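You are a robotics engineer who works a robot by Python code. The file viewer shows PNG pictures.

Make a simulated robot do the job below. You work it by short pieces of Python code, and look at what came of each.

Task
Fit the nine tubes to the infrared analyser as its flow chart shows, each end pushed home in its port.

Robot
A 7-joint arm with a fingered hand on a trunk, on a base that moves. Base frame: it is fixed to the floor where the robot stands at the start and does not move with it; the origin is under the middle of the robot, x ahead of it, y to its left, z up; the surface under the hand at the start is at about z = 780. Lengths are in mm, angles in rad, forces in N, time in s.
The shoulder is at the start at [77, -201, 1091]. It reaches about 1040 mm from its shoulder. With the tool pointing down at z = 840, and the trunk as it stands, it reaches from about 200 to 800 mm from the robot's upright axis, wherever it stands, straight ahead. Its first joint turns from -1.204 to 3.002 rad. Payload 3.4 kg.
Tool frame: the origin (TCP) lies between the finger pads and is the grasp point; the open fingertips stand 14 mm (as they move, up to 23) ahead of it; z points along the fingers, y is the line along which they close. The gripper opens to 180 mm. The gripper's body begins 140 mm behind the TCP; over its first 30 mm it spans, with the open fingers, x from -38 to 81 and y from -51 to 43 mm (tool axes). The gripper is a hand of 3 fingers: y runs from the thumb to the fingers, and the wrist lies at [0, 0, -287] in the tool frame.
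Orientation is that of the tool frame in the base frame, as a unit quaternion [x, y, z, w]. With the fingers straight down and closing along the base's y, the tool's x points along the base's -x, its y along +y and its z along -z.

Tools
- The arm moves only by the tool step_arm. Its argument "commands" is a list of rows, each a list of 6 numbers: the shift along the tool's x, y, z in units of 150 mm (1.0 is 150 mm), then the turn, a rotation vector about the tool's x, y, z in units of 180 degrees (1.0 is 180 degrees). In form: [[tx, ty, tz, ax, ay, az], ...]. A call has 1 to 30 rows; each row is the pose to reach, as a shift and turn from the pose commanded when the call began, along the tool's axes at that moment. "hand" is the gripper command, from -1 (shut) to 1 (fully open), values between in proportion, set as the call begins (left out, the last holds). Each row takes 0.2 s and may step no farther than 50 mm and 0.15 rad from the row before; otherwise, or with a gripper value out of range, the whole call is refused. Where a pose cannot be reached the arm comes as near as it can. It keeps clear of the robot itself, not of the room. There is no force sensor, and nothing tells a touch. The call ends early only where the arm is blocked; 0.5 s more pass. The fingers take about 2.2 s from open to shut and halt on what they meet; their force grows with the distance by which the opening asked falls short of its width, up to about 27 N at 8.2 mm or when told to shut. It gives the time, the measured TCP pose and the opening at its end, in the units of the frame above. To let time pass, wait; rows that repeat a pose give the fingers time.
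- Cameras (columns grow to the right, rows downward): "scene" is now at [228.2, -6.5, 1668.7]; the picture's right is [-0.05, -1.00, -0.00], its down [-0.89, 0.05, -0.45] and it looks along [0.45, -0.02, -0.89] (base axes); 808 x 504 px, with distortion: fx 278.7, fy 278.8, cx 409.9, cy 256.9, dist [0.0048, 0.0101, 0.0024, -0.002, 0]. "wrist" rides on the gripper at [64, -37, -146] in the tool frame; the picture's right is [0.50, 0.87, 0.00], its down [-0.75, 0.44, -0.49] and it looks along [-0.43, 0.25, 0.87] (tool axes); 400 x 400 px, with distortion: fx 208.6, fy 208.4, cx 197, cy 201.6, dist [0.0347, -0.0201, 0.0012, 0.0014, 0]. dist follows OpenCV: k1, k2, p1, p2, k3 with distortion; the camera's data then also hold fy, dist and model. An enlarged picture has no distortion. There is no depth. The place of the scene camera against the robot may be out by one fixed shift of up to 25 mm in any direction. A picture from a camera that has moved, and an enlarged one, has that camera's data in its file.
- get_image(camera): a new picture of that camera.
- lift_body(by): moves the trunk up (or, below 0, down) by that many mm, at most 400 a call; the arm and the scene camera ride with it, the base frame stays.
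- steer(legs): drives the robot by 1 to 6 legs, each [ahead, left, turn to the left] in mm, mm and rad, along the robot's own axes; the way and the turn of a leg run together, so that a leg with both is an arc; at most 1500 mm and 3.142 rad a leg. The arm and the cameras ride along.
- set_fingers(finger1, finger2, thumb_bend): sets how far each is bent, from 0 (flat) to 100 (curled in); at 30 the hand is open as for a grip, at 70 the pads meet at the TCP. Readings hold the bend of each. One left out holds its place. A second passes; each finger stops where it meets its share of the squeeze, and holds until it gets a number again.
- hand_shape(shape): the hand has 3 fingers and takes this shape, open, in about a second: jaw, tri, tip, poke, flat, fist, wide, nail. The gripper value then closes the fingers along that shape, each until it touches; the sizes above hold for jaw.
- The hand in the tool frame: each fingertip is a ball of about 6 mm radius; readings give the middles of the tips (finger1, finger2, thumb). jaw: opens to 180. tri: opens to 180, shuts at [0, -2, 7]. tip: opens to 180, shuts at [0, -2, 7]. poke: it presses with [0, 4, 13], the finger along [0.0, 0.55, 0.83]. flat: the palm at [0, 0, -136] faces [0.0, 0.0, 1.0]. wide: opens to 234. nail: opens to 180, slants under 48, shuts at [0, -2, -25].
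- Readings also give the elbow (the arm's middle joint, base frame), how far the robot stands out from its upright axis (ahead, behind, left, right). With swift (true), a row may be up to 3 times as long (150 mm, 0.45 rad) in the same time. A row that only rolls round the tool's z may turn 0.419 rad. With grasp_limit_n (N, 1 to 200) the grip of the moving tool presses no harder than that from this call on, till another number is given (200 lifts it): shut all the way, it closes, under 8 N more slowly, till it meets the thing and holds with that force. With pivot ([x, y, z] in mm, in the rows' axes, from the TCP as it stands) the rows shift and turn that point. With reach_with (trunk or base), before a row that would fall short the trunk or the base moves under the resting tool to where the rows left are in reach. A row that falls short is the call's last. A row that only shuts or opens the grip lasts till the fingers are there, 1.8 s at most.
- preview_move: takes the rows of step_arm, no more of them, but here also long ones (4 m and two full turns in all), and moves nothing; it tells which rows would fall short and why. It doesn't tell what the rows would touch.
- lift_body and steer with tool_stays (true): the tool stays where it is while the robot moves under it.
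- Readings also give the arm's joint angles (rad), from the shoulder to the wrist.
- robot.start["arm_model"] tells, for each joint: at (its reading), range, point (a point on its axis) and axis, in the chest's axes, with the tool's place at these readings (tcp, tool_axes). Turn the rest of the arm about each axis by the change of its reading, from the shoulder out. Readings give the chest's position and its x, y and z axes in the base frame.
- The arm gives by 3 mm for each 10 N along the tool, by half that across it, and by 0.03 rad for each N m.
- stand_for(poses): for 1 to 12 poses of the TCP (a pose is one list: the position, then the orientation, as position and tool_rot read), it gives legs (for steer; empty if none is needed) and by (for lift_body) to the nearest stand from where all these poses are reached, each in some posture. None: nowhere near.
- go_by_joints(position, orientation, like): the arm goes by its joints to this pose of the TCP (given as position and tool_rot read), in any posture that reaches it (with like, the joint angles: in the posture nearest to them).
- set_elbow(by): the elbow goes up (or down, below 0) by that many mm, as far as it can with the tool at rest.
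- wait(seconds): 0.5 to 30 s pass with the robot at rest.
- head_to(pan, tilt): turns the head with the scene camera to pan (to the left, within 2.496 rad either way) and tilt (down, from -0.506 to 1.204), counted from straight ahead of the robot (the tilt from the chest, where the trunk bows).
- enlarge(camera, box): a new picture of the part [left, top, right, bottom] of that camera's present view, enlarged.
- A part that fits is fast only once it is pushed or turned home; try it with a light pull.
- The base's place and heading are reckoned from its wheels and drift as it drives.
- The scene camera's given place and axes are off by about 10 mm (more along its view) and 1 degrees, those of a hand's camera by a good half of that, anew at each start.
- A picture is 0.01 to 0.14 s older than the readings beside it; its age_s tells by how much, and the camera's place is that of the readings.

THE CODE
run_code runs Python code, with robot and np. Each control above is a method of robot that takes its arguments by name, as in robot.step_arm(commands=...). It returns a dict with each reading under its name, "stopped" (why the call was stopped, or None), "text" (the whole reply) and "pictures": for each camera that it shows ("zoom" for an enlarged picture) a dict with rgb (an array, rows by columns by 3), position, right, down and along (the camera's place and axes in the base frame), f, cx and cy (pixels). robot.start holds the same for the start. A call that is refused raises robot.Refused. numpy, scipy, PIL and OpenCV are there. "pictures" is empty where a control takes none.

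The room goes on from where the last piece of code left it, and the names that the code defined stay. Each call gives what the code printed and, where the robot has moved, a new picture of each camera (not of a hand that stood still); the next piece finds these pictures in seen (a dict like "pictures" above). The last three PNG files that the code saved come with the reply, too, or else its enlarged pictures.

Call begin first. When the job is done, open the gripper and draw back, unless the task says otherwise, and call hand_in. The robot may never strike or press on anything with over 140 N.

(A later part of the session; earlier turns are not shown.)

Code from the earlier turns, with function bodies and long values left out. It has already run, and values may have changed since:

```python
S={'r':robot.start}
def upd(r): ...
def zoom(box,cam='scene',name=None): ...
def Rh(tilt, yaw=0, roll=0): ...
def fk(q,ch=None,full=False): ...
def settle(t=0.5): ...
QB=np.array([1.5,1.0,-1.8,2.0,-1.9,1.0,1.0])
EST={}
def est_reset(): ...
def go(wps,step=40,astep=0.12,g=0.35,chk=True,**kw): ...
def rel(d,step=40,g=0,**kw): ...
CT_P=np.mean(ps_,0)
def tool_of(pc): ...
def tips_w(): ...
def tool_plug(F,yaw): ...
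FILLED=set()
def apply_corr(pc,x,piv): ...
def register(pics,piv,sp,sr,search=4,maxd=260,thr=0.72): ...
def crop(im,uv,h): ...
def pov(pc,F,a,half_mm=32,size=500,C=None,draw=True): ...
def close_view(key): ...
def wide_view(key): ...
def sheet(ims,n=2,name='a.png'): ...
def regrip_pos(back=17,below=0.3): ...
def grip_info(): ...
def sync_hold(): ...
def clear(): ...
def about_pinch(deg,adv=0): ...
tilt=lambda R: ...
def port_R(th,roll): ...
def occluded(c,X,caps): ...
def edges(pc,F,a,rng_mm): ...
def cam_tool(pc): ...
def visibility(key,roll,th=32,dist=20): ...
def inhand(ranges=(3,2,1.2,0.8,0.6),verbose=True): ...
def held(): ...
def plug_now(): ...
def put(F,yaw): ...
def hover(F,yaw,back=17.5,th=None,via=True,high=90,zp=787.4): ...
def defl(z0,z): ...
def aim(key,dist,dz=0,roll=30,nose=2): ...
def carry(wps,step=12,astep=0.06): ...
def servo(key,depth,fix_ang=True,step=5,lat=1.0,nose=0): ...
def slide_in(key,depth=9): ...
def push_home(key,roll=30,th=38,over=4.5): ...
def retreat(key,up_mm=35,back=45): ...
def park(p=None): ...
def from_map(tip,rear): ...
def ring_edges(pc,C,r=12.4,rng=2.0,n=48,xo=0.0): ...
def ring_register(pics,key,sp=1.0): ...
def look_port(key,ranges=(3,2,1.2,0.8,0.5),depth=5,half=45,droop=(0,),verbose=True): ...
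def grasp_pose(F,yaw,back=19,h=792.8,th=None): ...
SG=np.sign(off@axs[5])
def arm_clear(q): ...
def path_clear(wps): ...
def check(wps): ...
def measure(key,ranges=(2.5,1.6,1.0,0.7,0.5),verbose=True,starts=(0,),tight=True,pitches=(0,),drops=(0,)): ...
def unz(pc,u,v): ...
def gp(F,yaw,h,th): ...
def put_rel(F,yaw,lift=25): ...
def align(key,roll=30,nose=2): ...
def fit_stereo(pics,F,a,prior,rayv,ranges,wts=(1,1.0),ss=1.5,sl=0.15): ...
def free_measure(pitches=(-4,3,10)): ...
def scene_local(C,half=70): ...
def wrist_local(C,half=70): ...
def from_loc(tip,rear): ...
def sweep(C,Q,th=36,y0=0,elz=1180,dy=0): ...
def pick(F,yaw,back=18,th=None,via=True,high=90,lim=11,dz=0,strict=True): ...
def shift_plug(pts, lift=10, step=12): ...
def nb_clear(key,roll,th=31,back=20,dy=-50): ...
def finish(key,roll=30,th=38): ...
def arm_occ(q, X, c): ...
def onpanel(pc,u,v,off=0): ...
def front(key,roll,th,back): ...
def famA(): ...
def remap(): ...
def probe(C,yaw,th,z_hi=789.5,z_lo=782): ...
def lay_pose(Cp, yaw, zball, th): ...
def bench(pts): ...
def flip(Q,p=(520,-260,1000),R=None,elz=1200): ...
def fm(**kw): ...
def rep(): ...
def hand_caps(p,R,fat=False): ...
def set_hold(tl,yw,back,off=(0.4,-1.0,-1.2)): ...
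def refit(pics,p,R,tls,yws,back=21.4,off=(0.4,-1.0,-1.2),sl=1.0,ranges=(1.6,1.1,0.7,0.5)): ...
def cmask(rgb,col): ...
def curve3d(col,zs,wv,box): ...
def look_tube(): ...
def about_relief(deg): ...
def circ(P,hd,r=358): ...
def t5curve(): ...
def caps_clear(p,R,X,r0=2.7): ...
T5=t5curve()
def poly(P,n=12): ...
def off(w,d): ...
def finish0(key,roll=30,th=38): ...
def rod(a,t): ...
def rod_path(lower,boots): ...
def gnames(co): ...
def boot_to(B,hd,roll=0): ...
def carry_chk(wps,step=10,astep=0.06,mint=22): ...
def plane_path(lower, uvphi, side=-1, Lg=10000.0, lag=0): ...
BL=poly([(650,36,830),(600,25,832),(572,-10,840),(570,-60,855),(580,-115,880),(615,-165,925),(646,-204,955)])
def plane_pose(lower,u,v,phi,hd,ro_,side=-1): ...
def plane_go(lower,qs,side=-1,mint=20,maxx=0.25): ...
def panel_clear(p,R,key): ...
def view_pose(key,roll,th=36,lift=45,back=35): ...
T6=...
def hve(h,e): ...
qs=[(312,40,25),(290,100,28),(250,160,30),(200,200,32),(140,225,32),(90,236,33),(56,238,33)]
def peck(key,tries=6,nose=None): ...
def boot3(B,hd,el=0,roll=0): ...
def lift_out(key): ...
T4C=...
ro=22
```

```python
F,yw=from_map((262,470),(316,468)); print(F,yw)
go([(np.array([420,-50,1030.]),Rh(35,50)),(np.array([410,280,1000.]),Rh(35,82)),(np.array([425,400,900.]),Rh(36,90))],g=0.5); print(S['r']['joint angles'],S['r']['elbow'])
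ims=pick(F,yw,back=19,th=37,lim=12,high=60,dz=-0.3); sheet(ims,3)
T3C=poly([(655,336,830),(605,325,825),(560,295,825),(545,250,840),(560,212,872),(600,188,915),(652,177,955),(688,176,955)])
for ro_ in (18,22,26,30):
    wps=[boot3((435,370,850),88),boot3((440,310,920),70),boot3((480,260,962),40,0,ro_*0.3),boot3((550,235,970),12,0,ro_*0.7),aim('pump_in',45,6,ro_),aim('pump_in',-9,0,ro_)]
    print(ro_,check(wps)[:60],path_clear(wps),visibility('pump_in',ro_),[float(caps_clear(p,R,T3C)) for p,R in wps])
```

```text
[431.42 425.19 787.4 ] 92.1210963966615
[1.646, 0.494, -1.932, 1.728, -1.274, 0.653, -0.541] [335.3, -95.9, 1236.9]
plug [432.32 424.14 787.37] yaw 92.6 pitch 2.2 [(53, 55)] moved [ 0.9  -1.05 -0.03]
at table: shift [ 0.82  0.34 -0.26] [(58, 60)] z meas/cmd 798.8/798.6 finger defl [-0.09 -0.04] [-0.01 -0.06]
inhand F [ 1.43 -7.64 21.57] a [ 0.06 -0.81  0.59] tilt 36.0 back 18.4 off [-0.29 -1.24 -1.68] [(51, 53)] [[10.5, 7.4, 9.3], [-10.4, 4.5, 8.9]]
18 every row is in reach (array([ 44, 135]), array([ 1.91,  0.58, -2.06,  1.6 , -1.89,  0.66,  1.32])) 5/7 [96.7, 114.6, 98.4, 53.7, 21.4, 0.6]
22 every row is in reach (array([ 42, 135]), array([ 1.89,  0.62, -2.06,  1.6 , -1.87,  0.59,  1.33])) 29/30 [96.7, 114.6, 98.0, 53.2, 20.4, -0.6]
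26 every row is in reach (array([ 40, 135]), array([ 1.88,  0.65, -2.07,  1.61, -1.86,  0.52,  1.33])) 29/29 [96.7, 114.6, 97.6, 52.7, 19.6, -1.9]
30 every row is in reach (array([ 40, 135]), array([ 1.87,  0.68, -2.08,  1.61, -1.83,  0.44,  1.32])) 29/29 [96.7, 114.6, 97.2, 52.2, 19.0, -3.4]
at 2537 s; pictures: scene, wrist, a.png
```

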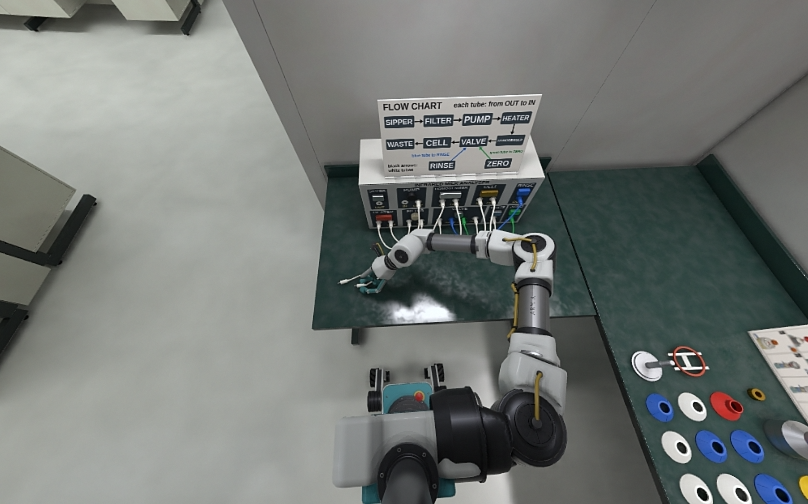

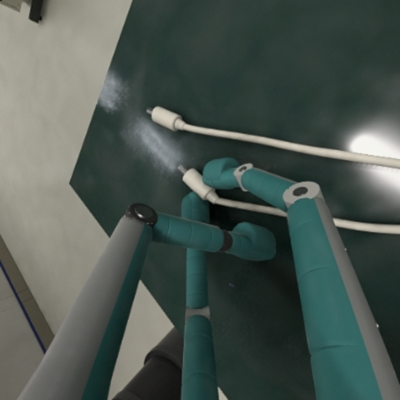

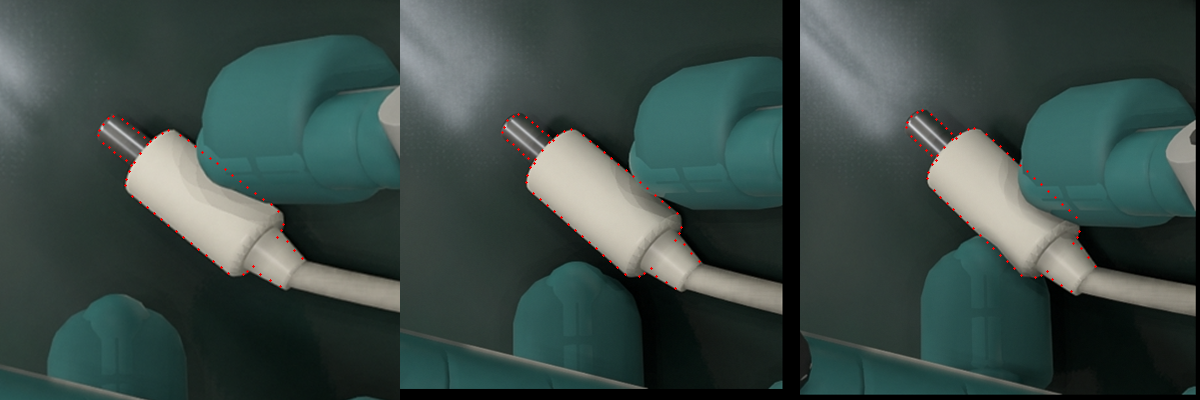

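```python
ro=23
if carry_chk([boot3((435,370,850),88),boot3((440,310,920),70),boot3((480,260,962),40,0,7),boot3((550,235,970),12,0,16),aim('pump_in',45,6,ro)]):
    ims=align('pump_in',ro); sheet(ims,1,'b.png')
```

```text
inhand F [ 1.34 -7.64 21.67] a [ 0.06 -0.81  0.59] tilt 35.9 back 18.4 off [-0.23 -1.3  -1.77] [(45, 47)] [[10.5, 7.4, 9.3], [-10.4, 4.5, 8.9]]
inhand F [ 1.54 -7.7  21.49] a [ 0.08 -0.82  0.57] tilt 34.7 back 18.3 off [-0.11 -1.37 -1.95] [(55, 56)] [[10.5, 7.4, 9.3], [-10.4, 4.5, 8.9]]
inhand F [ 1.69 -7.66 21.37] a [ 0.09 -0.82  0.57] tilt 34.5 back 18.2 off [-0.07 -1.35 -1.94] [(52, 54)] [[10.5, 7.4, 9.3], [-10.4, 4.5, 8.9]]
inhand F [ 1.67 -7.55 21.42] a [ 0.08 -0.81  0.57] tilt 35.1 back 18.2 off [-0.22 -1.33 -1.86] [(54, 56)] [[10.5, 7.4, 9.3], [-10.4, 4.5, 8.9]]
inhand F [ 1.77 -7.59 21.32] a [ 0.08 -0.82  0.57] tilt 34.8 back 18.2 off [-0.25 -1.31 -1.84] [(53, 56)] [[10.5, 7.4, 9.3], [-10.4, 4.5, 8.9]]
tip [-21.73   0.69  -1.14] ang [0.73 0.15] [(54, 56), (41, 46)] tilt 37/37 back 19.0 s 0.2 off [ 0.25 -2.   -2.68] | 1 ports  | ring 72 
tip [-8.49  1.27 -0.08] ang [-0.82  1.81] [(54, 54), (46, 52)] tilt 38/36 back 18.7 s 0.4 off [ 0.16 -1.97 -2.68] | ring 69  | ring 69
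at 2553 s; pictures: scene, wrist, a.png, b.png
```

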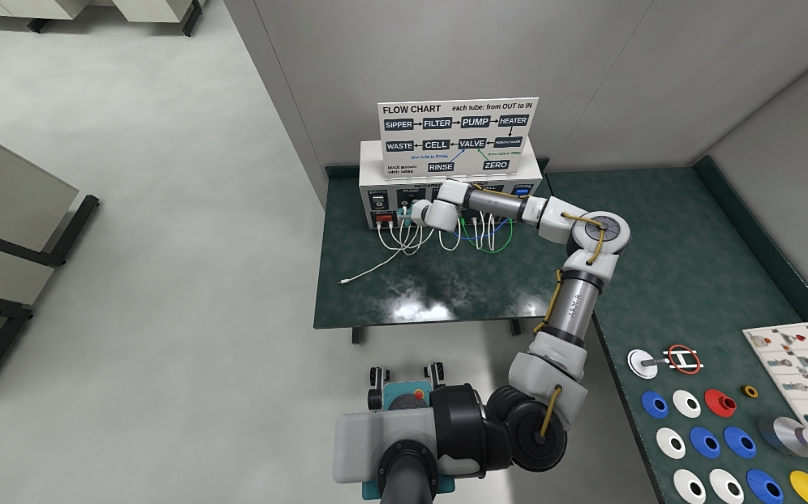

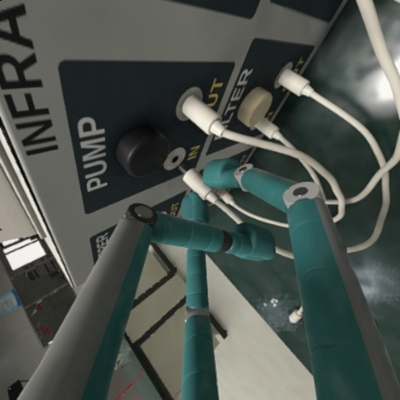

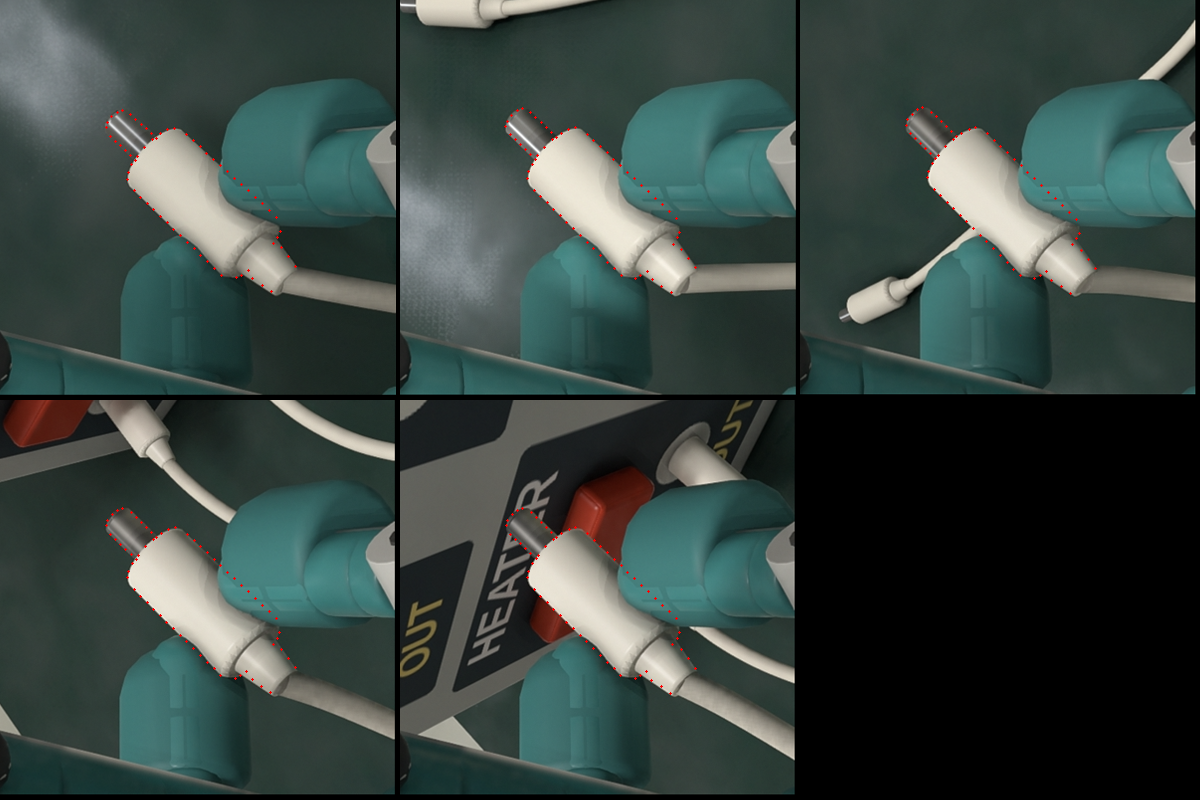

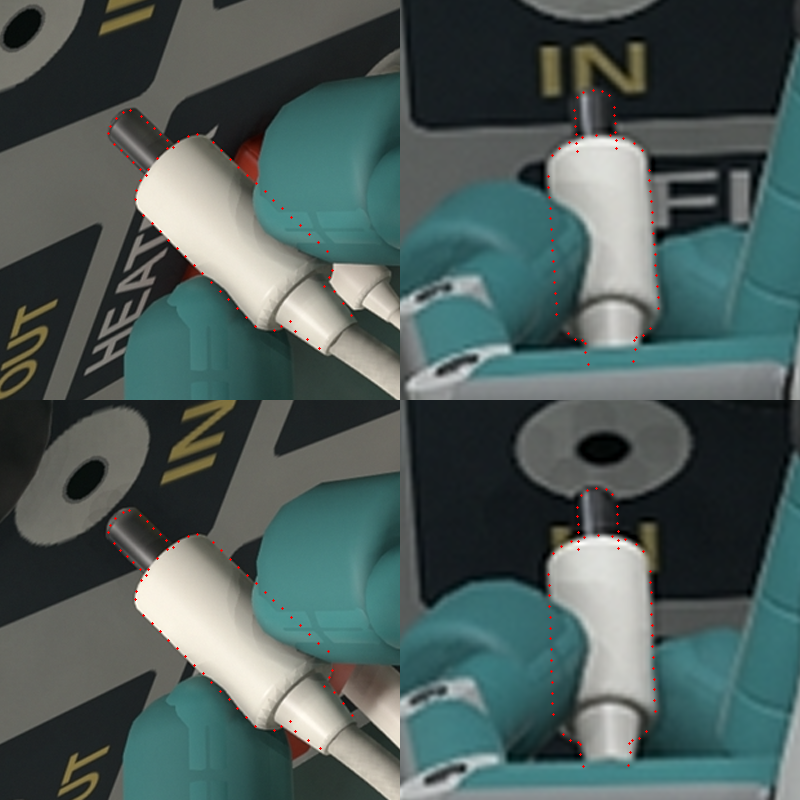

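```python
finish0('pump_in',22,37)
```

```text
tip [-3.44 -0.3  -0.82] ang [-0.79  1.99] [(54, 54), (45, 51)] tilt 38/36 back 18.7 s 0.4 off [ 0.12 -1.92 -2.62] | ring 57  | ring 67 
tip [-1.93  0.24  0.45] ang [-1.02  2.08] [(53, 54), (41, 50)] tilt 38/36 back 18.8 s -0.1 off [ 0.25 -2.05 -2.84] | ring 55  | ring 63 
tip [ 0.94 -0.01  0.4 ] ang [-1.02  2.35] [(48, 49), (40, 46)] tilt 38/36 back 18.9 s -0.3 off [ 0.32 -2.04 -2.85] | ring 54  | ring 60 
ENTERED
gap 2.06 F off [-0.09 -0.03] ang [-0.36  1.4 ] [(39, 39), (29, 29)] | ring 40 [ 0.13 -0.27 -0.74] | ring 52 [-1.82 -0
   back 19.0 off [ 0.33 -2.21 -2.95] [[10.5, 7.4, 9.3], [-10.4, 4.5, 8.9]]
gap 3.80 F off [ 0.32 -0.45] ang [-3.4   3.84] [(49, 49), (38, 40)] | ring 40 [ 0.15 -0.2  -0.8 ] | ring 60 [-2.54 -0
gap 3.72 F off [ 0.38 -0.5 ] ang [-3.37  3.91] [(49, 49), (35, 36)] | ring 42 [-1.17 -0.55 -0.38] | ring 60 [-3.28  0
regrip corr [ 0.95  0.45 -1.  ]
gap 0.50 F off [ 0.26 -0.09] ang [-3.11  2.2 ] [(40, 40), (29, 29)] | ring 42 [-0.41  0.31  0.15] | ring 60 [-2.15 -0
   back 19.1 off [0.55 0.37 0.52] [[11.4, 3.9, 8.9], [-10.0, 4.4, 9.5]]
gap 0.12 F off [-0.01  0.04] ang [-0.17  0.09] [(30, 31), (18, 19)] | ring 40 [ 0.06  0.58 -0.2 ] | ring 59 [-2.   -0
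   back 17.8 off [0.66 0.88 1.17] [[11.9, 4.6, 10.0], [-10.1, 5.8, 8.5]]
   arm give [-3.61 -0.35  1.29]
gap 0.09 F off [-0.01  0.02] ang [-0.08  0.21] [(37, 37), (28, 28)] | ring 41 [0.54 0.03 0.61] | ring 59 [-2.36 -0
LATCHED
at 2569 s; pictures: scene, wrist, a.png
```

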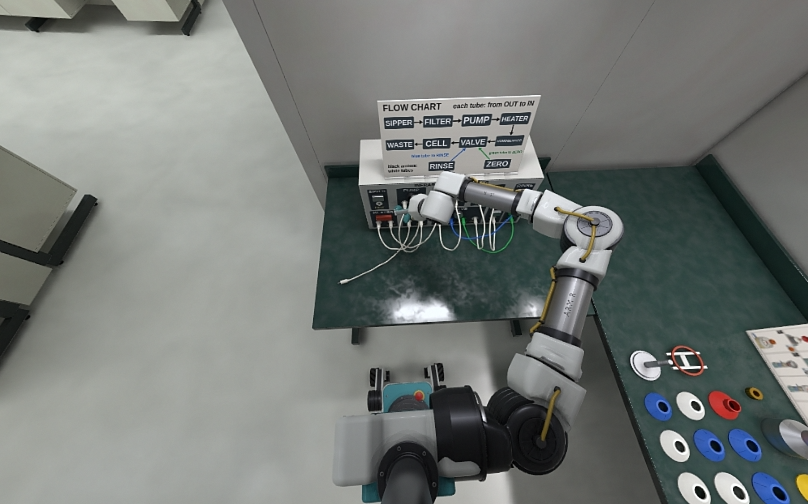

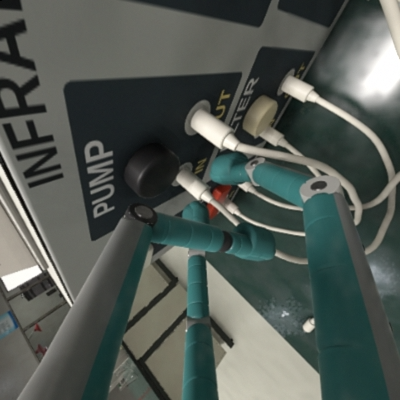

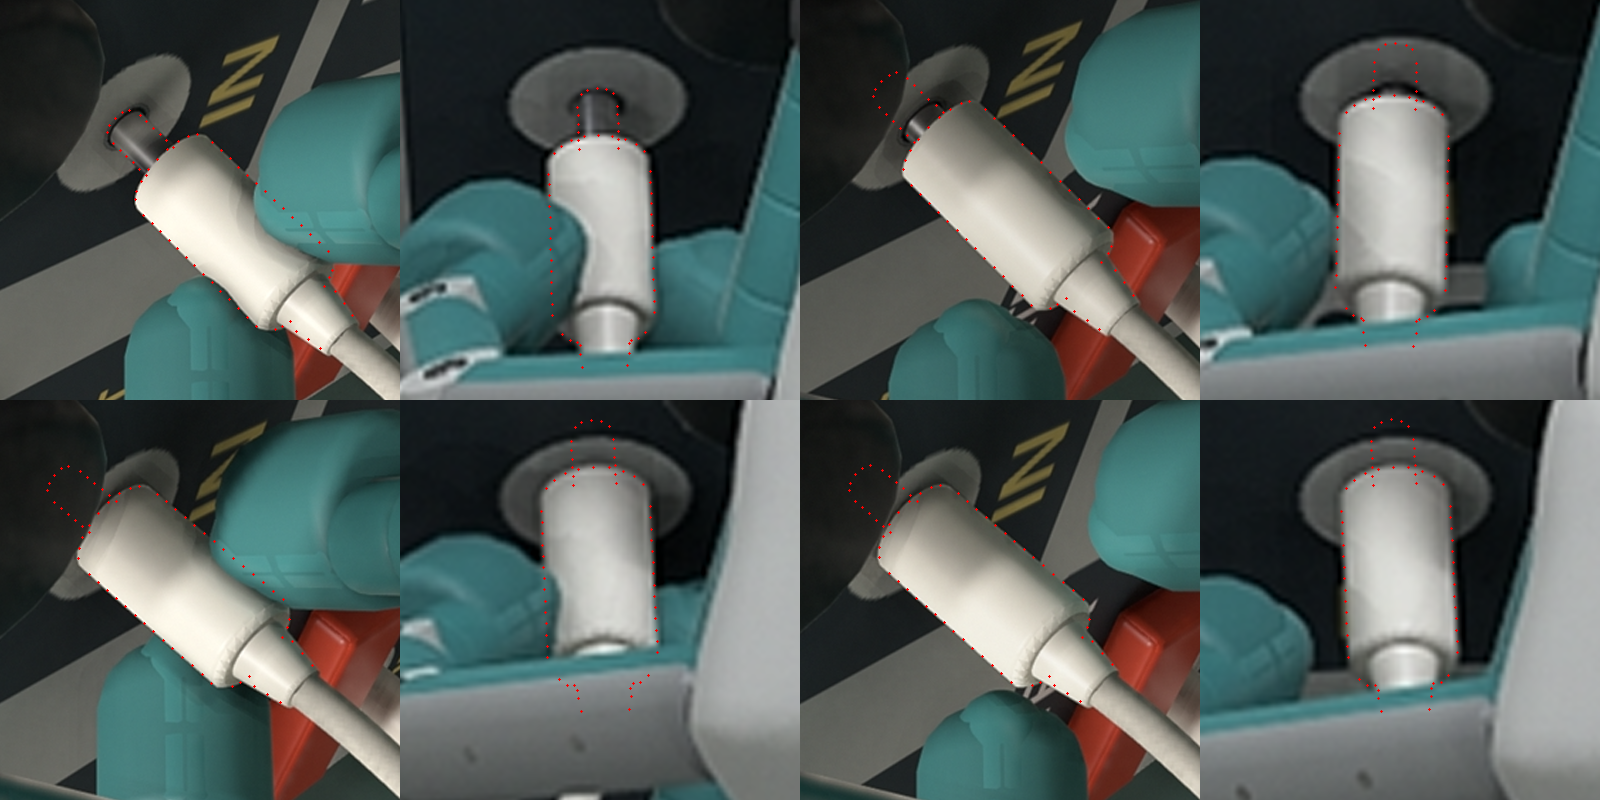

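```python
FILLED.add('pump_in'); p0=EST['p'].copy(); R0=EST['R']
go([(p0+[-12,3,6],R0,5),(p0+[-20,4,20],R0,6),(p0+[-30,2,36],R0,8),(p0+[-65,0,65],R0,15)],g=0.5,chk=False); im=remap()
```

```text
at 2579 s; pictures: scene, wrist, a.png
```

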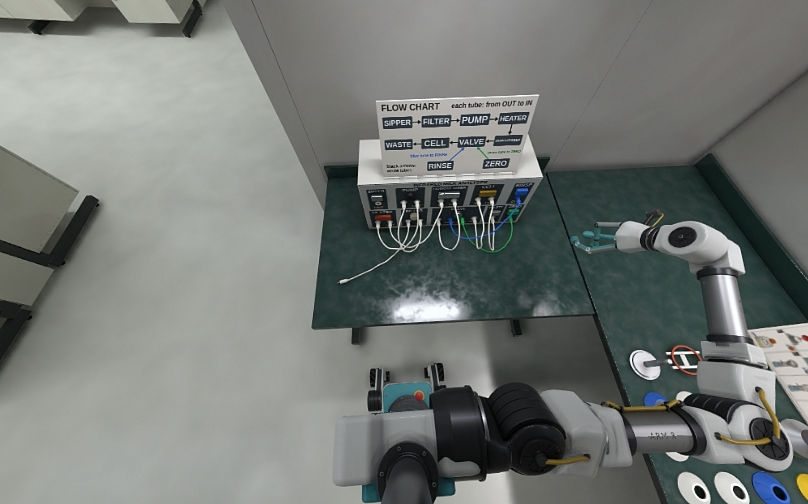

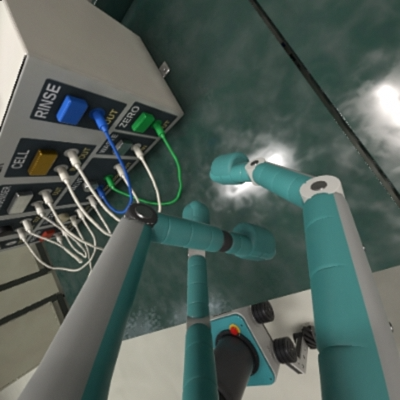

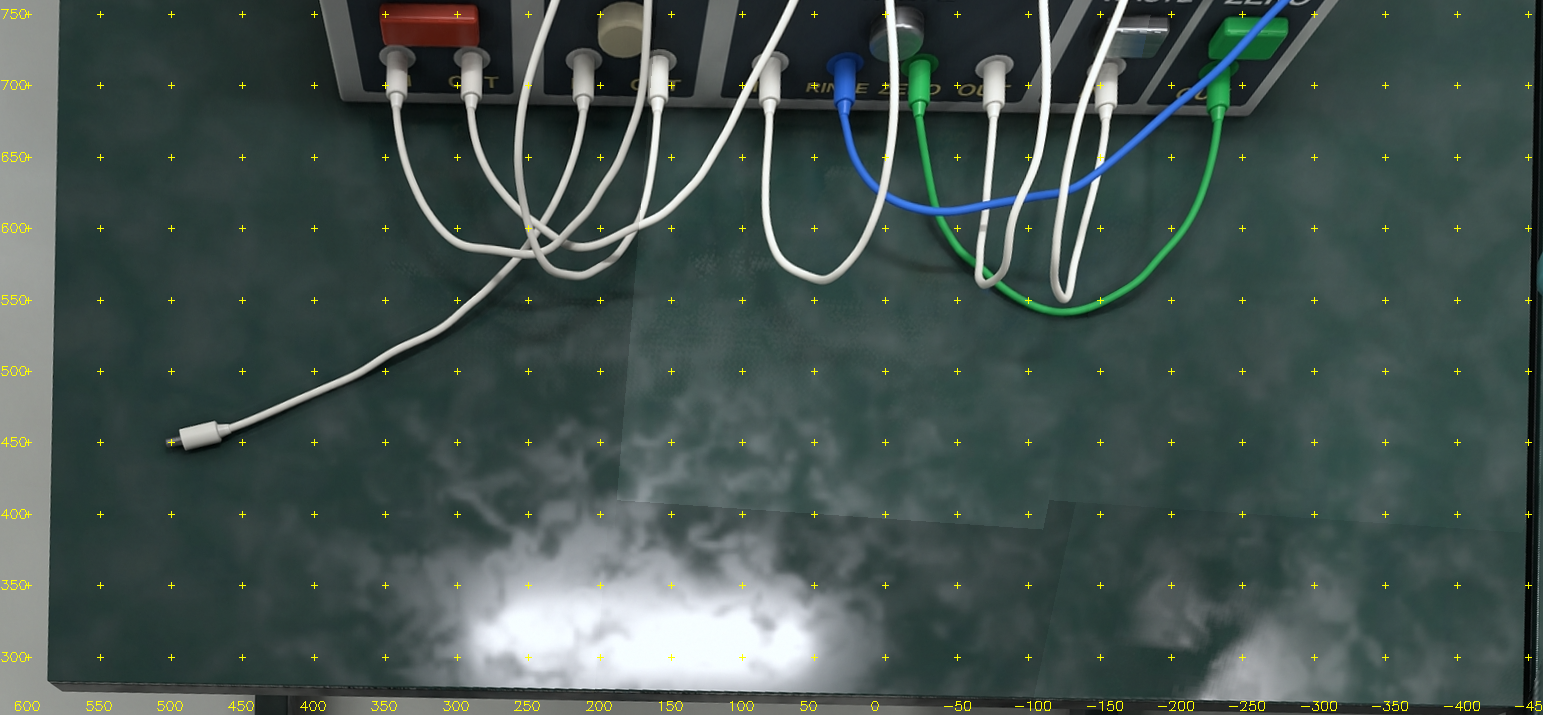

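```python
F,yw=from_map((166,443),(219,432)); print(F,yw)
go([(np.array([420,-50,1030.]),Rh(35,50)),(np.array([420,300,1010.]),Rh(35,88)),(np.array([450,470,900.]),Rh(36,100))],g=0.5); print(S['r']['joint angles'],S['r']['elbow'])
ims=pick(F,yw,back=19,th=38,lim=12,high=60,dz=-0.3); sheet(ims,3)
qs=[(190,235,5),(170,220,22),(135,200,35),(95,180,43),(60,168,48)]
wps=plane_path('filter_in',qs,side=1)
T2C=poly([(652,161,830),(590,170,818),(540,195,825),(525,230,860),(550,250,905),(605,243,940),(653,227,955),(689,226,955)])
for ro_ in (28,33,38,43): print(ro_,visibility('sipper',ro_),[float(caps_clear(*aim('sipper',d_,0,ro_),T2C)) for d_ in (45,0,-9)],path_clear([aim('sipper',45,5,ro_),aim('sipper',-9,0,ro_)]))
```

```text
[452.23 492.59 787.4 ] 101.72511201516508
[1.627, 0.278, -1.948, 1.443, -0.995, 0.735, -0.899] [359.7, -16.6, 1231.0]
plug [453.59 491.31 787.78] yaw 102.3 pitch 3.0 [(59, 60)] moved [ 1.36 -1.28  0.38]
at table: shift [ 0.52  0.62 -0.48] [(61, 64)] z meas/cmd 798.3/798.6 finger defl [-0.99  0.03] [ 0.04 -0.06]
inhand F [ 3.32 -8.17 20.01] a [ 0.06 -0.82  0.57] tilt 35.0 back 17.6 off [ 0.44 -0.93 -1.38] [(53, 54)] [[12.7, 7.7, 9.1], [-7.4, 2.8, 8.0]]
Traceback (most recent call last):
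  File "code264", line 3, in <module>
    ims=pick(F,yw,back=19,th=38,lim=12,high=60,dz=-0.3); sheet(ims,3)
  File "code103", line 24, in pick
    if strict and (abs(t[0][1]-t[1][1])>4 or abs(t[0][0]+t[1][0])>6 or abs(HOLD['a'][0])>0.13): sheet(ims,3); raise RuntimeError('skewed grip')
                                                                                                              ^^^^^^^^^^^^^^^^^^^^^^^^^^^^^^^^^
RuntimeError: skewed grip
at 2594 s; pictures: scene, wrist, a.png
```

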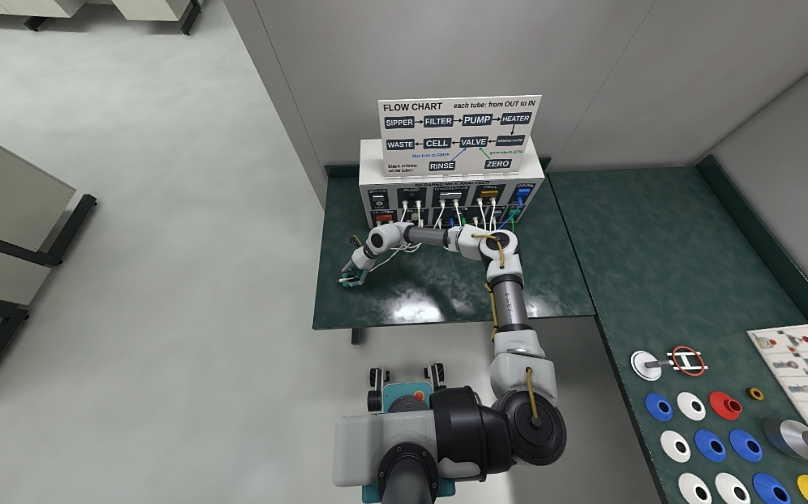

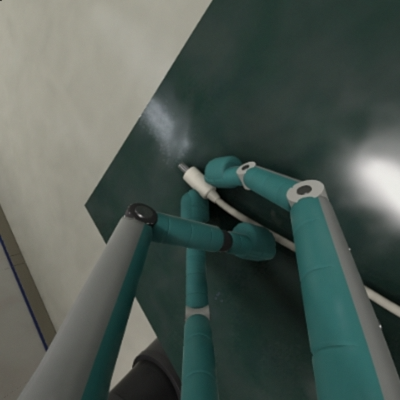

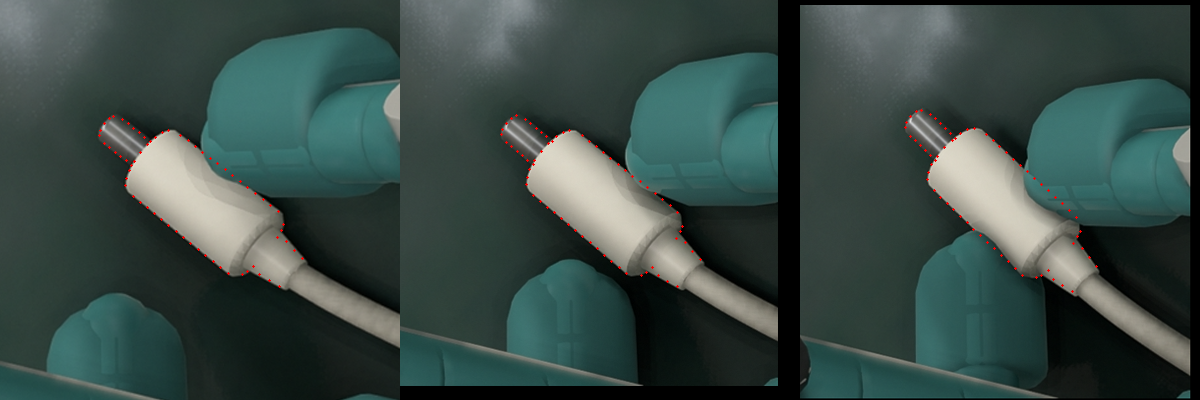

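```python
shift_plug([(456,488,104)],lift=8); rel([5,-25,10]); settle(); sheet([wrist_local([456,475],60),scene_local([456,475,787],60)],2)
```

```text
held True
at 2600 s; pictures: scene, wrist, a.png
```

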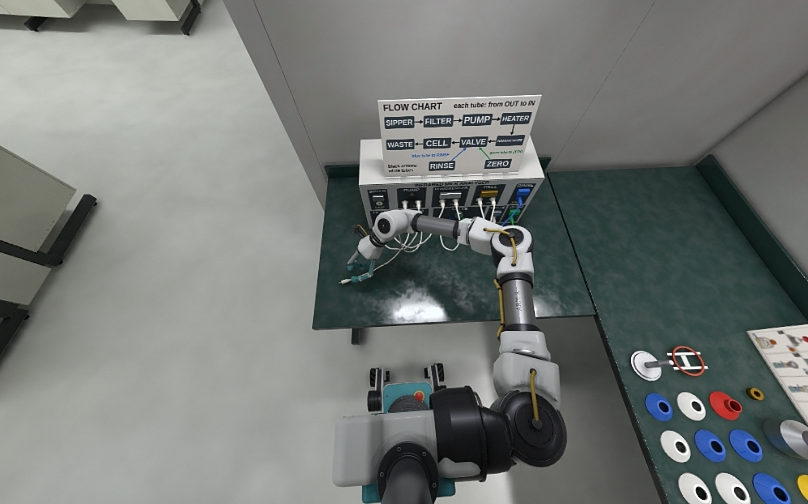

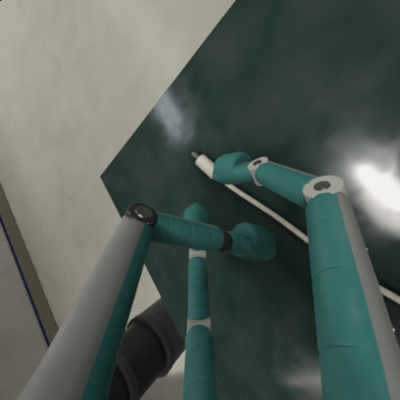

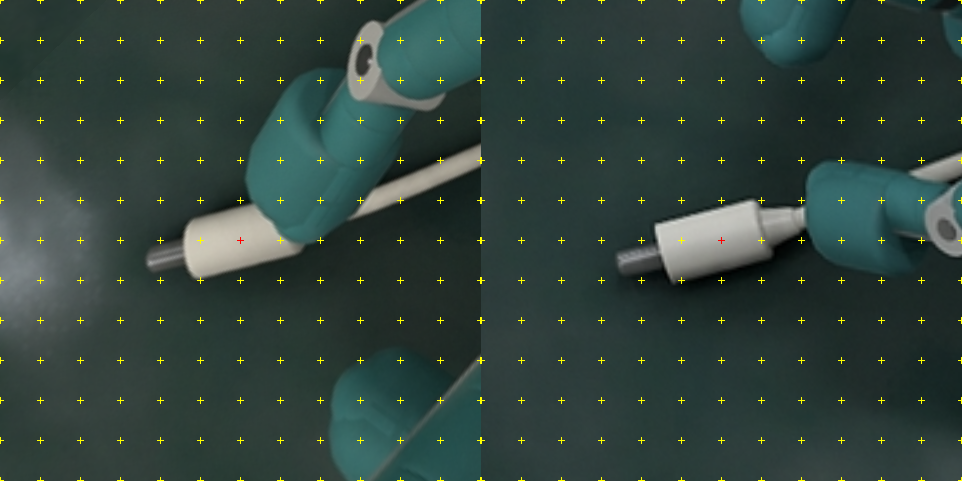

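```python
F,yw=from_loc((618-481,263),(765-481,228)); print(F,yw)
ims=pick(F,yw,back=19.5,th=38,lim=12,high=50,dz=-0.1); sheet(ims,3)
qs=[(190,235,5),(170,220,22),(135,200,35),(95,180,43),(60,168,48)]
wps=plane_path('filter_in',qs,side=1)
T2C=poly([(652,161,830),(590,170,818),(540,195,825),(525,230,860),(550,250,905),(605,243,940),(653,227,955),(689,226,955)])
for ro_ in (28,33,38,43): print(ro_,visibility('sipper',ro_),[float(caps_clear(*aim('sipper',d_,0,ro_),T2C)) for d_ in (45,0,-9)],path_clear([aim('sipper',45,5,ro_),aim('sipper',-9,0,ro_)]))
```

```text
[452.89 489.67 787.4 ] 103.3924977537511
plug [453.97 488.38 787.67] yaw 103.1 pitch 3.1 [(55, 56)] moved [ 1.08 -1.3   0.27]
at table: shift [ 0.3   0.07 -0.06] [(63, 64)] z meas/cmd 800.4/798.8 finger defl [-2.04 -0.85] [-2.57  6.34]
at table: shift [ 0.3   0.07 -0.06] [(63, 64)] z meas/cmd 799.2/799.3 finger defl [0.05 0.06] [-0.04 -0.04]
inhand F [-0.01 -7.59 20.5 ] a [-0.02 -0.83  0.56] tilt 34.2 back 17.9 off [-1.09 -1.38 -2.06] [(52, 55)] [[10.3, 5.4, 8.8], [-11.9, 6.3, 7.9]]
u 190 v 235 phi 5 -> free heading 102 boot [467. 449. 851.] apex u 190
u 170 v 220 phi 22 -> free heading 84 boot [486. 419. 912.] apex u 173
u 135 v 200 phi 35 -> free heading 60 boot [521. 378. 945.] apex u 168
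u 95 v 180 phi 43 -> free heading 38 boot [560. 345. 953.] apex u 160
u 60 v 168 phi 48 -> free heading 22 boot [595. 325. 955.] apex u 149
28 30/31 [33.8, 25.2, 25.1] (array([ 38, 113]), array([ 2.09,  0.27, -2.57,  1.79,  0.49, -0.35, -0.48]))
33 32/32 [31.4, 20.8, 20.2] (array([ 38, 112]), array([ 2.06,  0.32, -2.57,  1.76,  0.26, -0.29, -0.28]))
38 32/32 [28.9, 15.8, 15.3] (array([ 38, 112]), array([ 2.01,  0.38, -2.54,  1.72,  0.03, -0.25, -0.08]))
43 31/32 [26.5, 11.4, 10.0] (array([ 38, 111]), array([ 1.95,  0.44, -2.49,  1.68, -0.23, -0.21,  0.15]))
at 2612 s; pictures: scene, wrist, a.png
```

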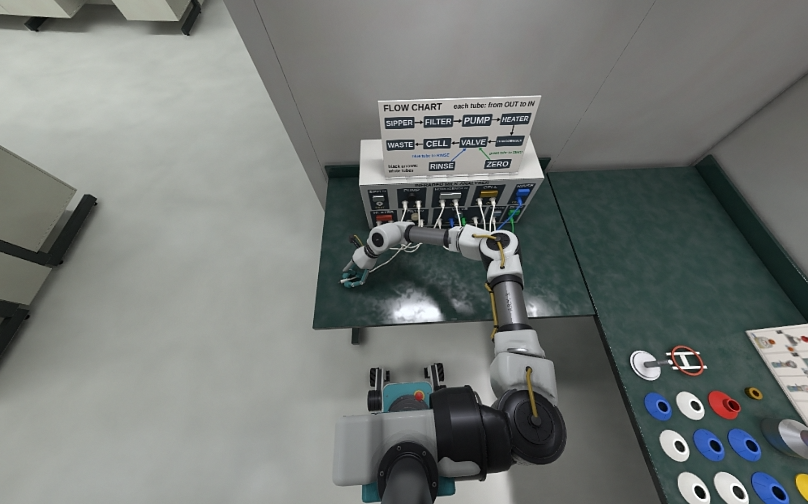

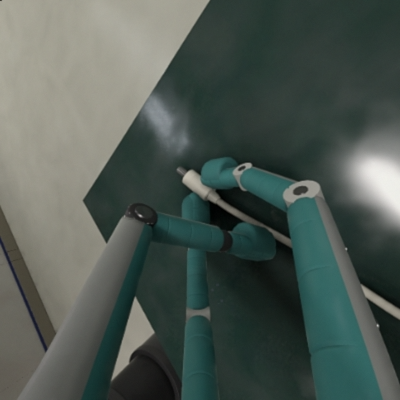

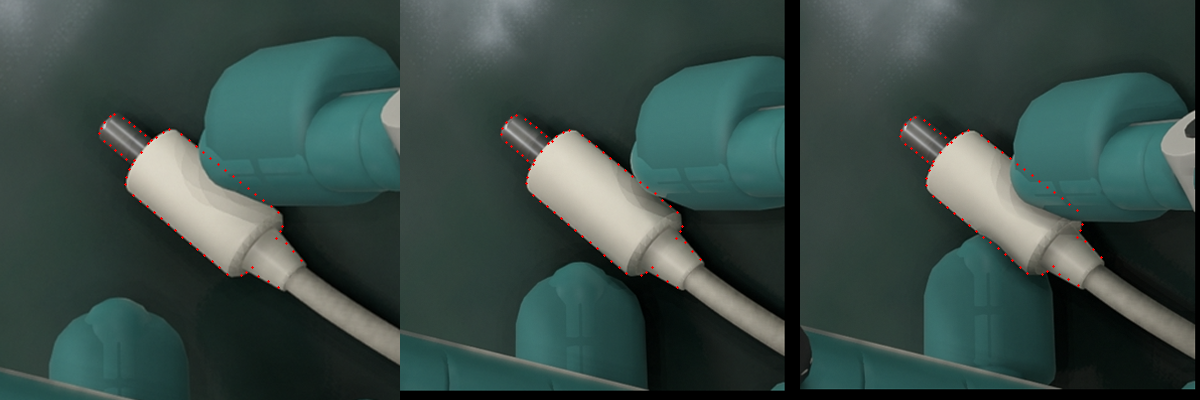

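```python
carry([boot3((465,450,825),103,5)],step=10)
r=upd(robot.set_elbow(by=-110)); settle(); est_reset(); print(S['r']['elbow'],S['r']['joint angles'],held())
qs=[(190,232,8,102,5),(170,218,22,84,16),(135,200,35,60,28),(95,180,43,37,34),(62,168,48,16,36)]
wps=[plane_pose('filter_in',*q,side=1) for q in qs]+[aim('sipper',45,4,35),aim('sipper',-9,0,35)]
print(check(wps))
for k in range(1,len(wps)+1): print(path_clear(wps[:k]),float(caps_clear(*wps[k-1],np.vstack([T2C,T3C,T4C]))))
```

```text
[316.8, -18.4, 1063.6] [1.11, 0.283, -1.323, 1.302, -1.515, 1.093, -0.962] True
every row is in reach
(array([ 55, 152]), array([ 1.11,  0.33, -1.28,  1.36, -1.48,  1.08, -0.95])) 102.2
(array([ 55, 152]), array([ 0.99,  0.52, -1.16,  1.58, -1.47,  0.84, -0.75])) 92.7
(array([ 55, 152]), array([ 0.91,  0.67, -1.09,  1.72, -1.59,  0.57, -0.3 ])) 57.3
(array([ 55, 152]), array([ 0.93,  0.7 , -1.04,  1.78, -1.97,  0.58,  0.42])) 33.4
(array([ 55, 152]), array([ 0.96,  0.63, -0.95,  1.77, -2.2 ,  0.85,  0.9 ])) 23.8
(array([ 55, 152]), array([ 1.02,  0.54, -0.92,  1.76, -2.3 ,  1.14,  1.21])) 32.8
(array([ 38, 152]), array([ 1.06,  0.48, -0.92,  1.56, -2.25,  1.07,  1.09])) 18.2
at 2616 s; pictures: scene, wrist
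```

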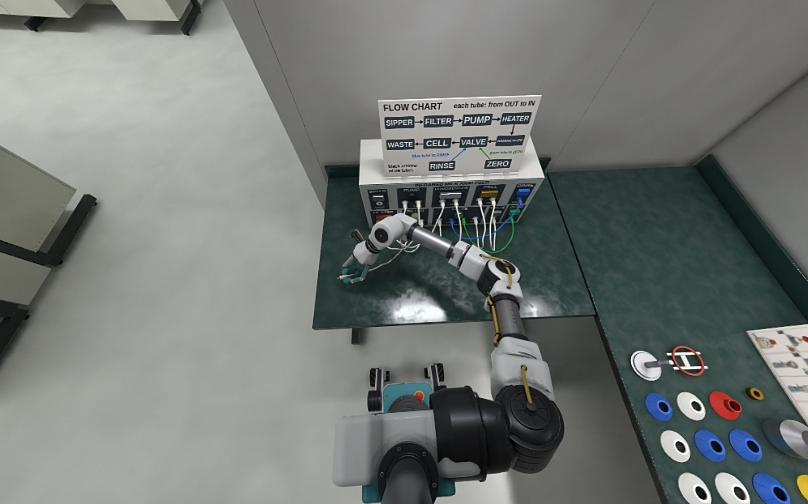

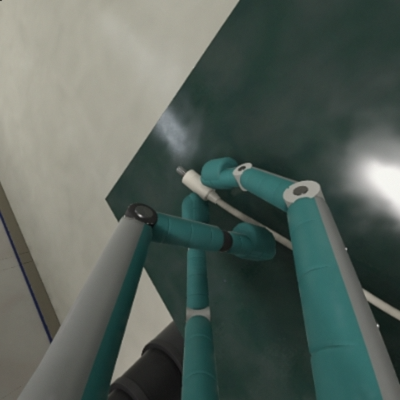

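```python
ALL=np.vstack([T2C,T3C,T4C,T5,T6,T6+[0,-60,0],BL])
def arm_tubes(q):
    p,R,pts,axs=fk(q,full=True); W=pts[5]; j6=axs[5]*SG
    segs=[(W-j6*15,W+j6*95,55),(W+j6*90,W+j6*90-axs[4]*np.sign(axs[4]@(pts[5]-pts[4]))*250,48),(W,p-R[:,2]*165,52),(p+R@CT_P,p+R@(CT_P+[0,0,-15]),24),(pts[3],pts[3],95)]
    return [int(min(np.linalg.norm(ALL-(a+t*(b-a)),axis=1).min() for t in np.linspace(0,1,8))-r) for a,b,r in segs]
for k in range(1,len(wps)+1): print(arm_tubes(path_clear(wps[:k])[1]))
if min(min(arm_tubes(path_clear(wps[:k])[1])) for k in range(1,len(wps)+1))>10:
    plane_go('filter_in',qs,side=1); print(S['r']['elbow'],S['r']['joint angles'])
```

```text
[55, 65, 102, 157, 171]
[86, 79, 93, 117, 196]
[65, 77, 96, 92, 229]
[103, 113, 98, 90, 238]
[152, 154, 100, 92, 219]
[203, 180, 112, 106, 198]
[179, 157, 86, 74, 190]
inhand F [ 0.2  -8.11 20.07] a [ 0.   -0.85  0.53] tilt 31.7 back 18.0 off [-0.92 -1.39 -2.25] [(51, 52)] [[10.3, 5.4, 8.8], [-11.9, 6.3, 7.9]]
inhand F [ 0.3  -7.96 20.11] a [ 0.   -0.86  0.52] tilt 31.1 back 17.9 off [-1.06 -1.51 -2.5 ] [(52, 55)] [[10.3, 5.4, 8.8], [-11.9, 6.3, 7.9]]
inhand F [ 0.3  -7.83 20.  ] a [-0.01 -0.86  0.51] tilt 30.9 back 17.7 off [-1.19 -1.52 -2.56] [(48, 50)] [[10.3, 5.4, 8.8], [-11.9, 6.3, 7.9]]
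inhand F [ 0.54 -7.96 19.45] a [-0.   -0.87  0.49] tilt 29.0 back 17.0 off [-0.53 -1.36 -2.45] [(50, 51)] [[10.3, 5.4, 8.8], [-10.2, 5.7, 8.7]]
inhand F [ 0.15 -7.71 19.95] a [-0.02 -0.86  0.5 ] tilt 30.3 back 17.1 off [-0.49 -1.49 -2.57] [(50, 52)] [[10.3, 5.4, 8.8], [-10.2, 5.7, 8.7]]
[266.9, -144.4, 1075.4] [1.038, 0.632, -1.005, 1.71, -2.044, 0.876, 0.815]
at 2629 s; pictures: scene, wrist, a.png
```

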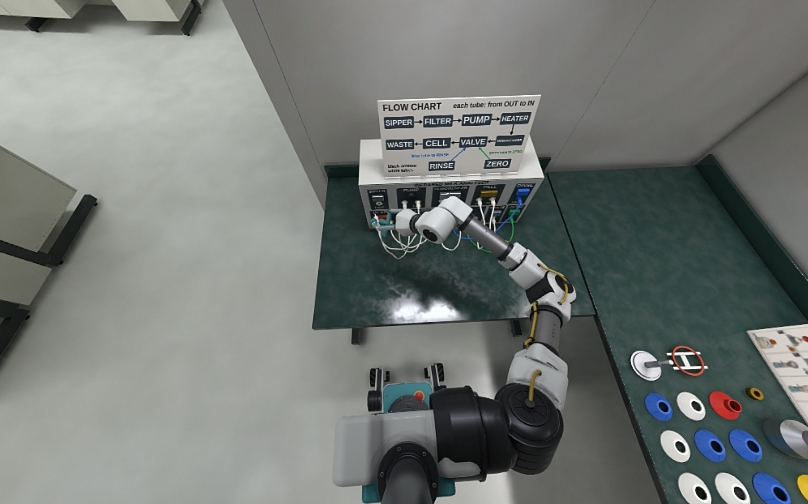

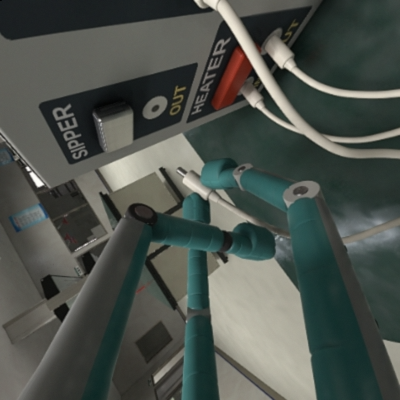

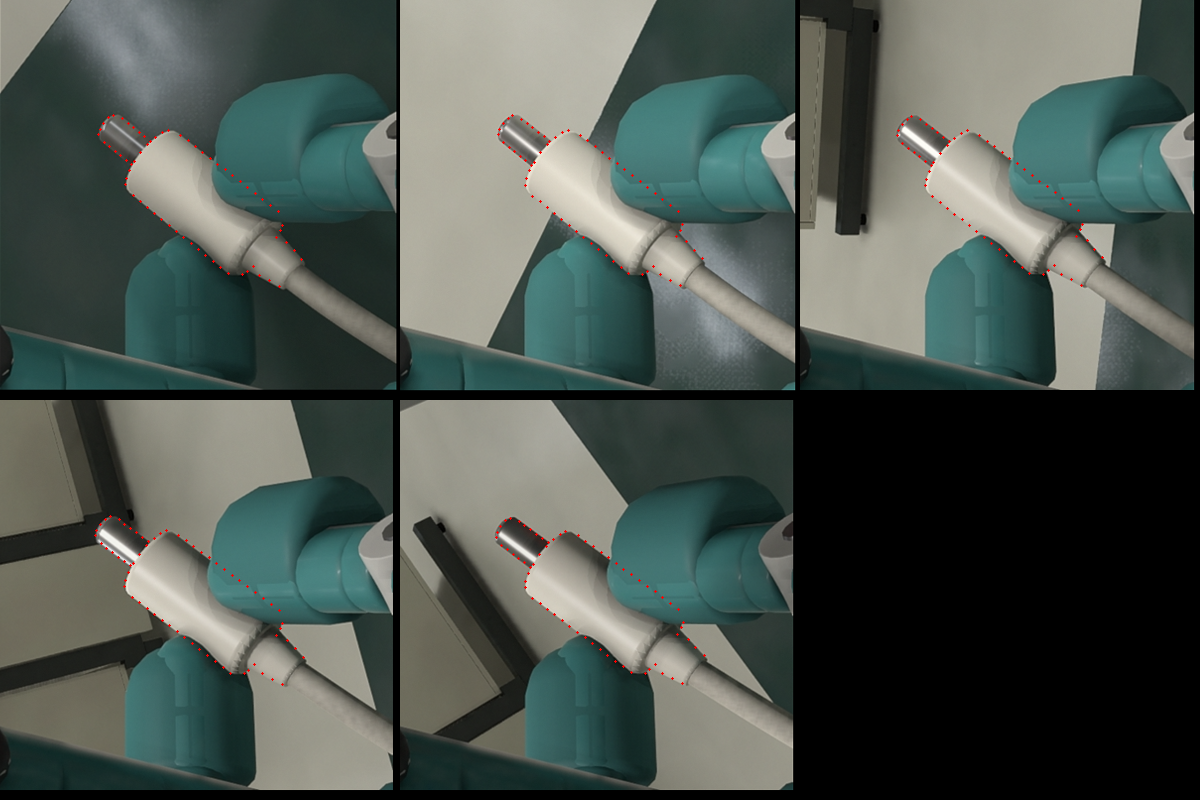

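```python
ro=40
carry([aim('sipper',40,3,ro,3)],step=8); inhand()
ims=align('sipper',ro,nose=3); sheet(ims,1)
```

```text
inhand F [ 0.19 -7.92 19.32] a [-0.03 -0.88  0.48] tilt 28.4 back 16.9 off [-0.63 -1.36 -2.56] [(49, 51)] [[10.3, 5.4, 8.8], [-10.2, 5.7, 8.7]]
tip [-20.64   1.85  -1.1 ] ang [-1.38  1.85] [(49, 50), (27, 30)] tilt 31/29 back 17.4 s 0.8 off [-0.05 -2.09 -3.76] | 1 ports  | ring 72 
tip [-8.67 -0.06 -0.16] ang [-2.1   2.32] [(50, 50), (29, 31)] tilt 32/29 back 17.3 s 1.3 off [-0.1  -2.06 -3.73] | ring 72  | ring 68
at 2634 s; pictures: scene, wrist, a.png
```

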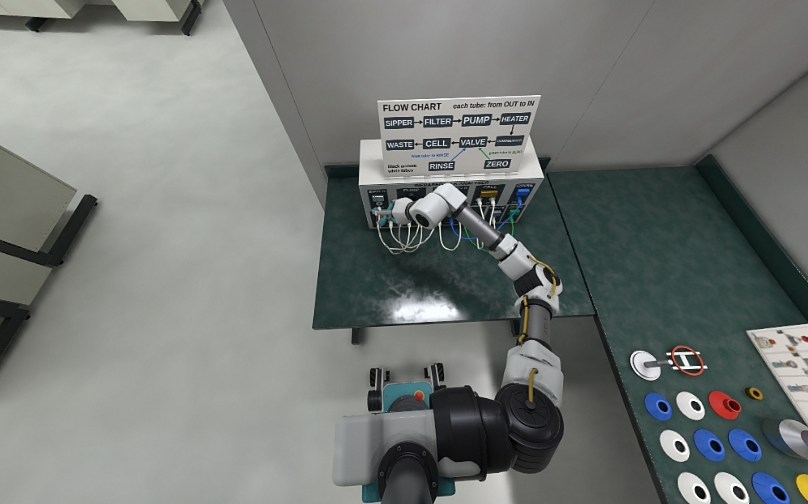

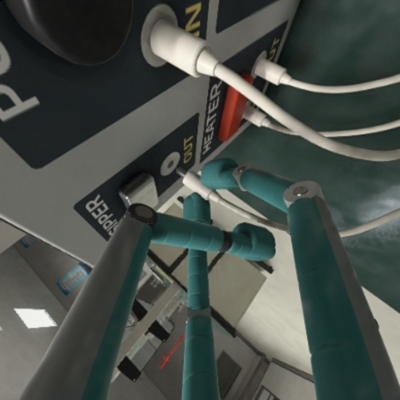

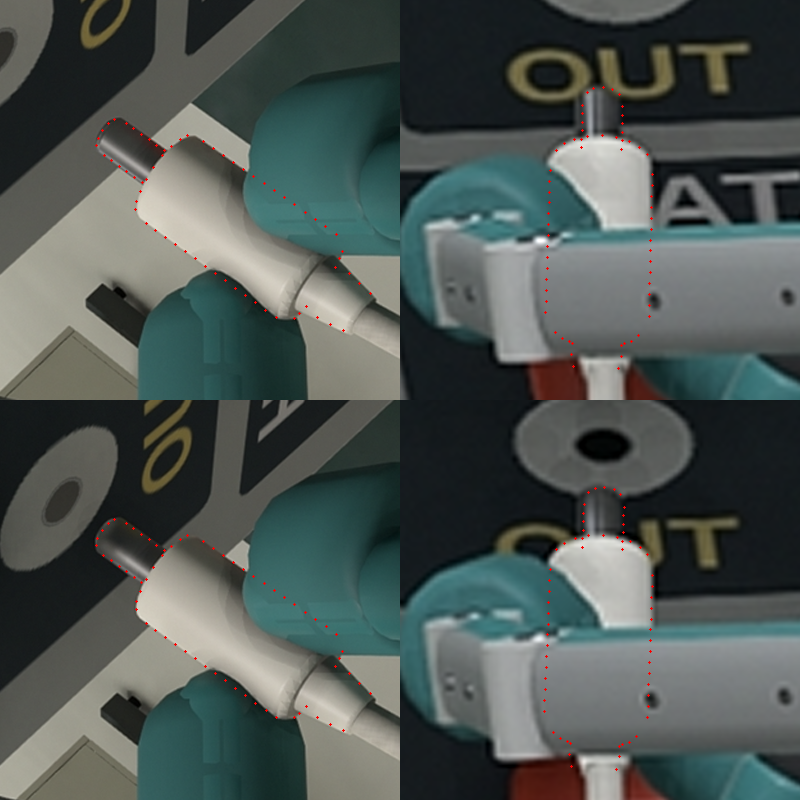

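```python
finish0('sipper',36,37)
```

```text
tip [-2.6   0.17 -0.25] ang [-0.33  1.62] [(48, 49), (25, 28)] tilt 32/31 back 17.4 s 0.8 off [-0.05 -2.41 -4.06] | ring 67  | ring 65 
tip [ 0.48  0.69 -0.21] ang [-0.28  2.38] [(40, 41), (21, 24)] tilt 32/30 back 17.6 s -0.3 off [ 0.04 -2.42 -4.18] | ring 66  | ring 60 
ENTERED
gap 1.46 F off [ 0.15 -0.05] ang [-0.34  1.62] [(33, 34), (14, 14)] | ring 58 [ 1.28  0.39 -0.15] | ring 47 [-0.74 -2
   back 17.6 off [-0.12 -2.32 -3.94] [[10.3, 5.4, 8.8], [-10.2, 5.7, 8.7]]
gap 2.53 F off [ 0.3  -0.51] ang [-1.8   4.03] [(47, 47), (18, 18)] | ring 57 [ 1.26  0.37 -0.17] | ring 60 [-1.88 -2
gap 2.55 F off [ 0.22 -0.51] ang [-1.9   3.95] [(47, 47), (33, 33)] | ring 58 [ 0.37  0.54 -0.79] | ring 60 [-1.96 -2
regrip corr [-0.21  0.5  -0.81]
gap -0.12 F off [-0.16 -0.13] ang [0.1  1.45] [(30, 30), (18, 19)] | ring 58 [1.41 0.83 0.67] | ring 56 [-2.51 -2
   back 18.0 off [0.54 0.78 1.1 ] [[10.4, 3.2, 9.1], [-10.7, 4.9, 9.2]]
gap 0.01 F off [-0.05 -0.  ] ang [-0.56  0.23] [(29, 29), (18, 19)] | ring 58 [-0.23  0.71  0.05] | ring 55 [-2.29 -2
   back 18.1 off [0.03 1.35 1.83] [[9.9, 6.5, 9.1], [-10.9, 6.0, 9.3]]
   arm give [-2.   -1.11  0.89]
gap -0.03 F off [-0.04 -0.03] ang [ 0.05 -0.15] [(38, 38), (28, 28)] | ring 58 [ 0.53  0.98 -0.69] | ring 59 [-1.77 -2
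LATCHED
at 2649 s; pictures: scene, wrist, a.png
```

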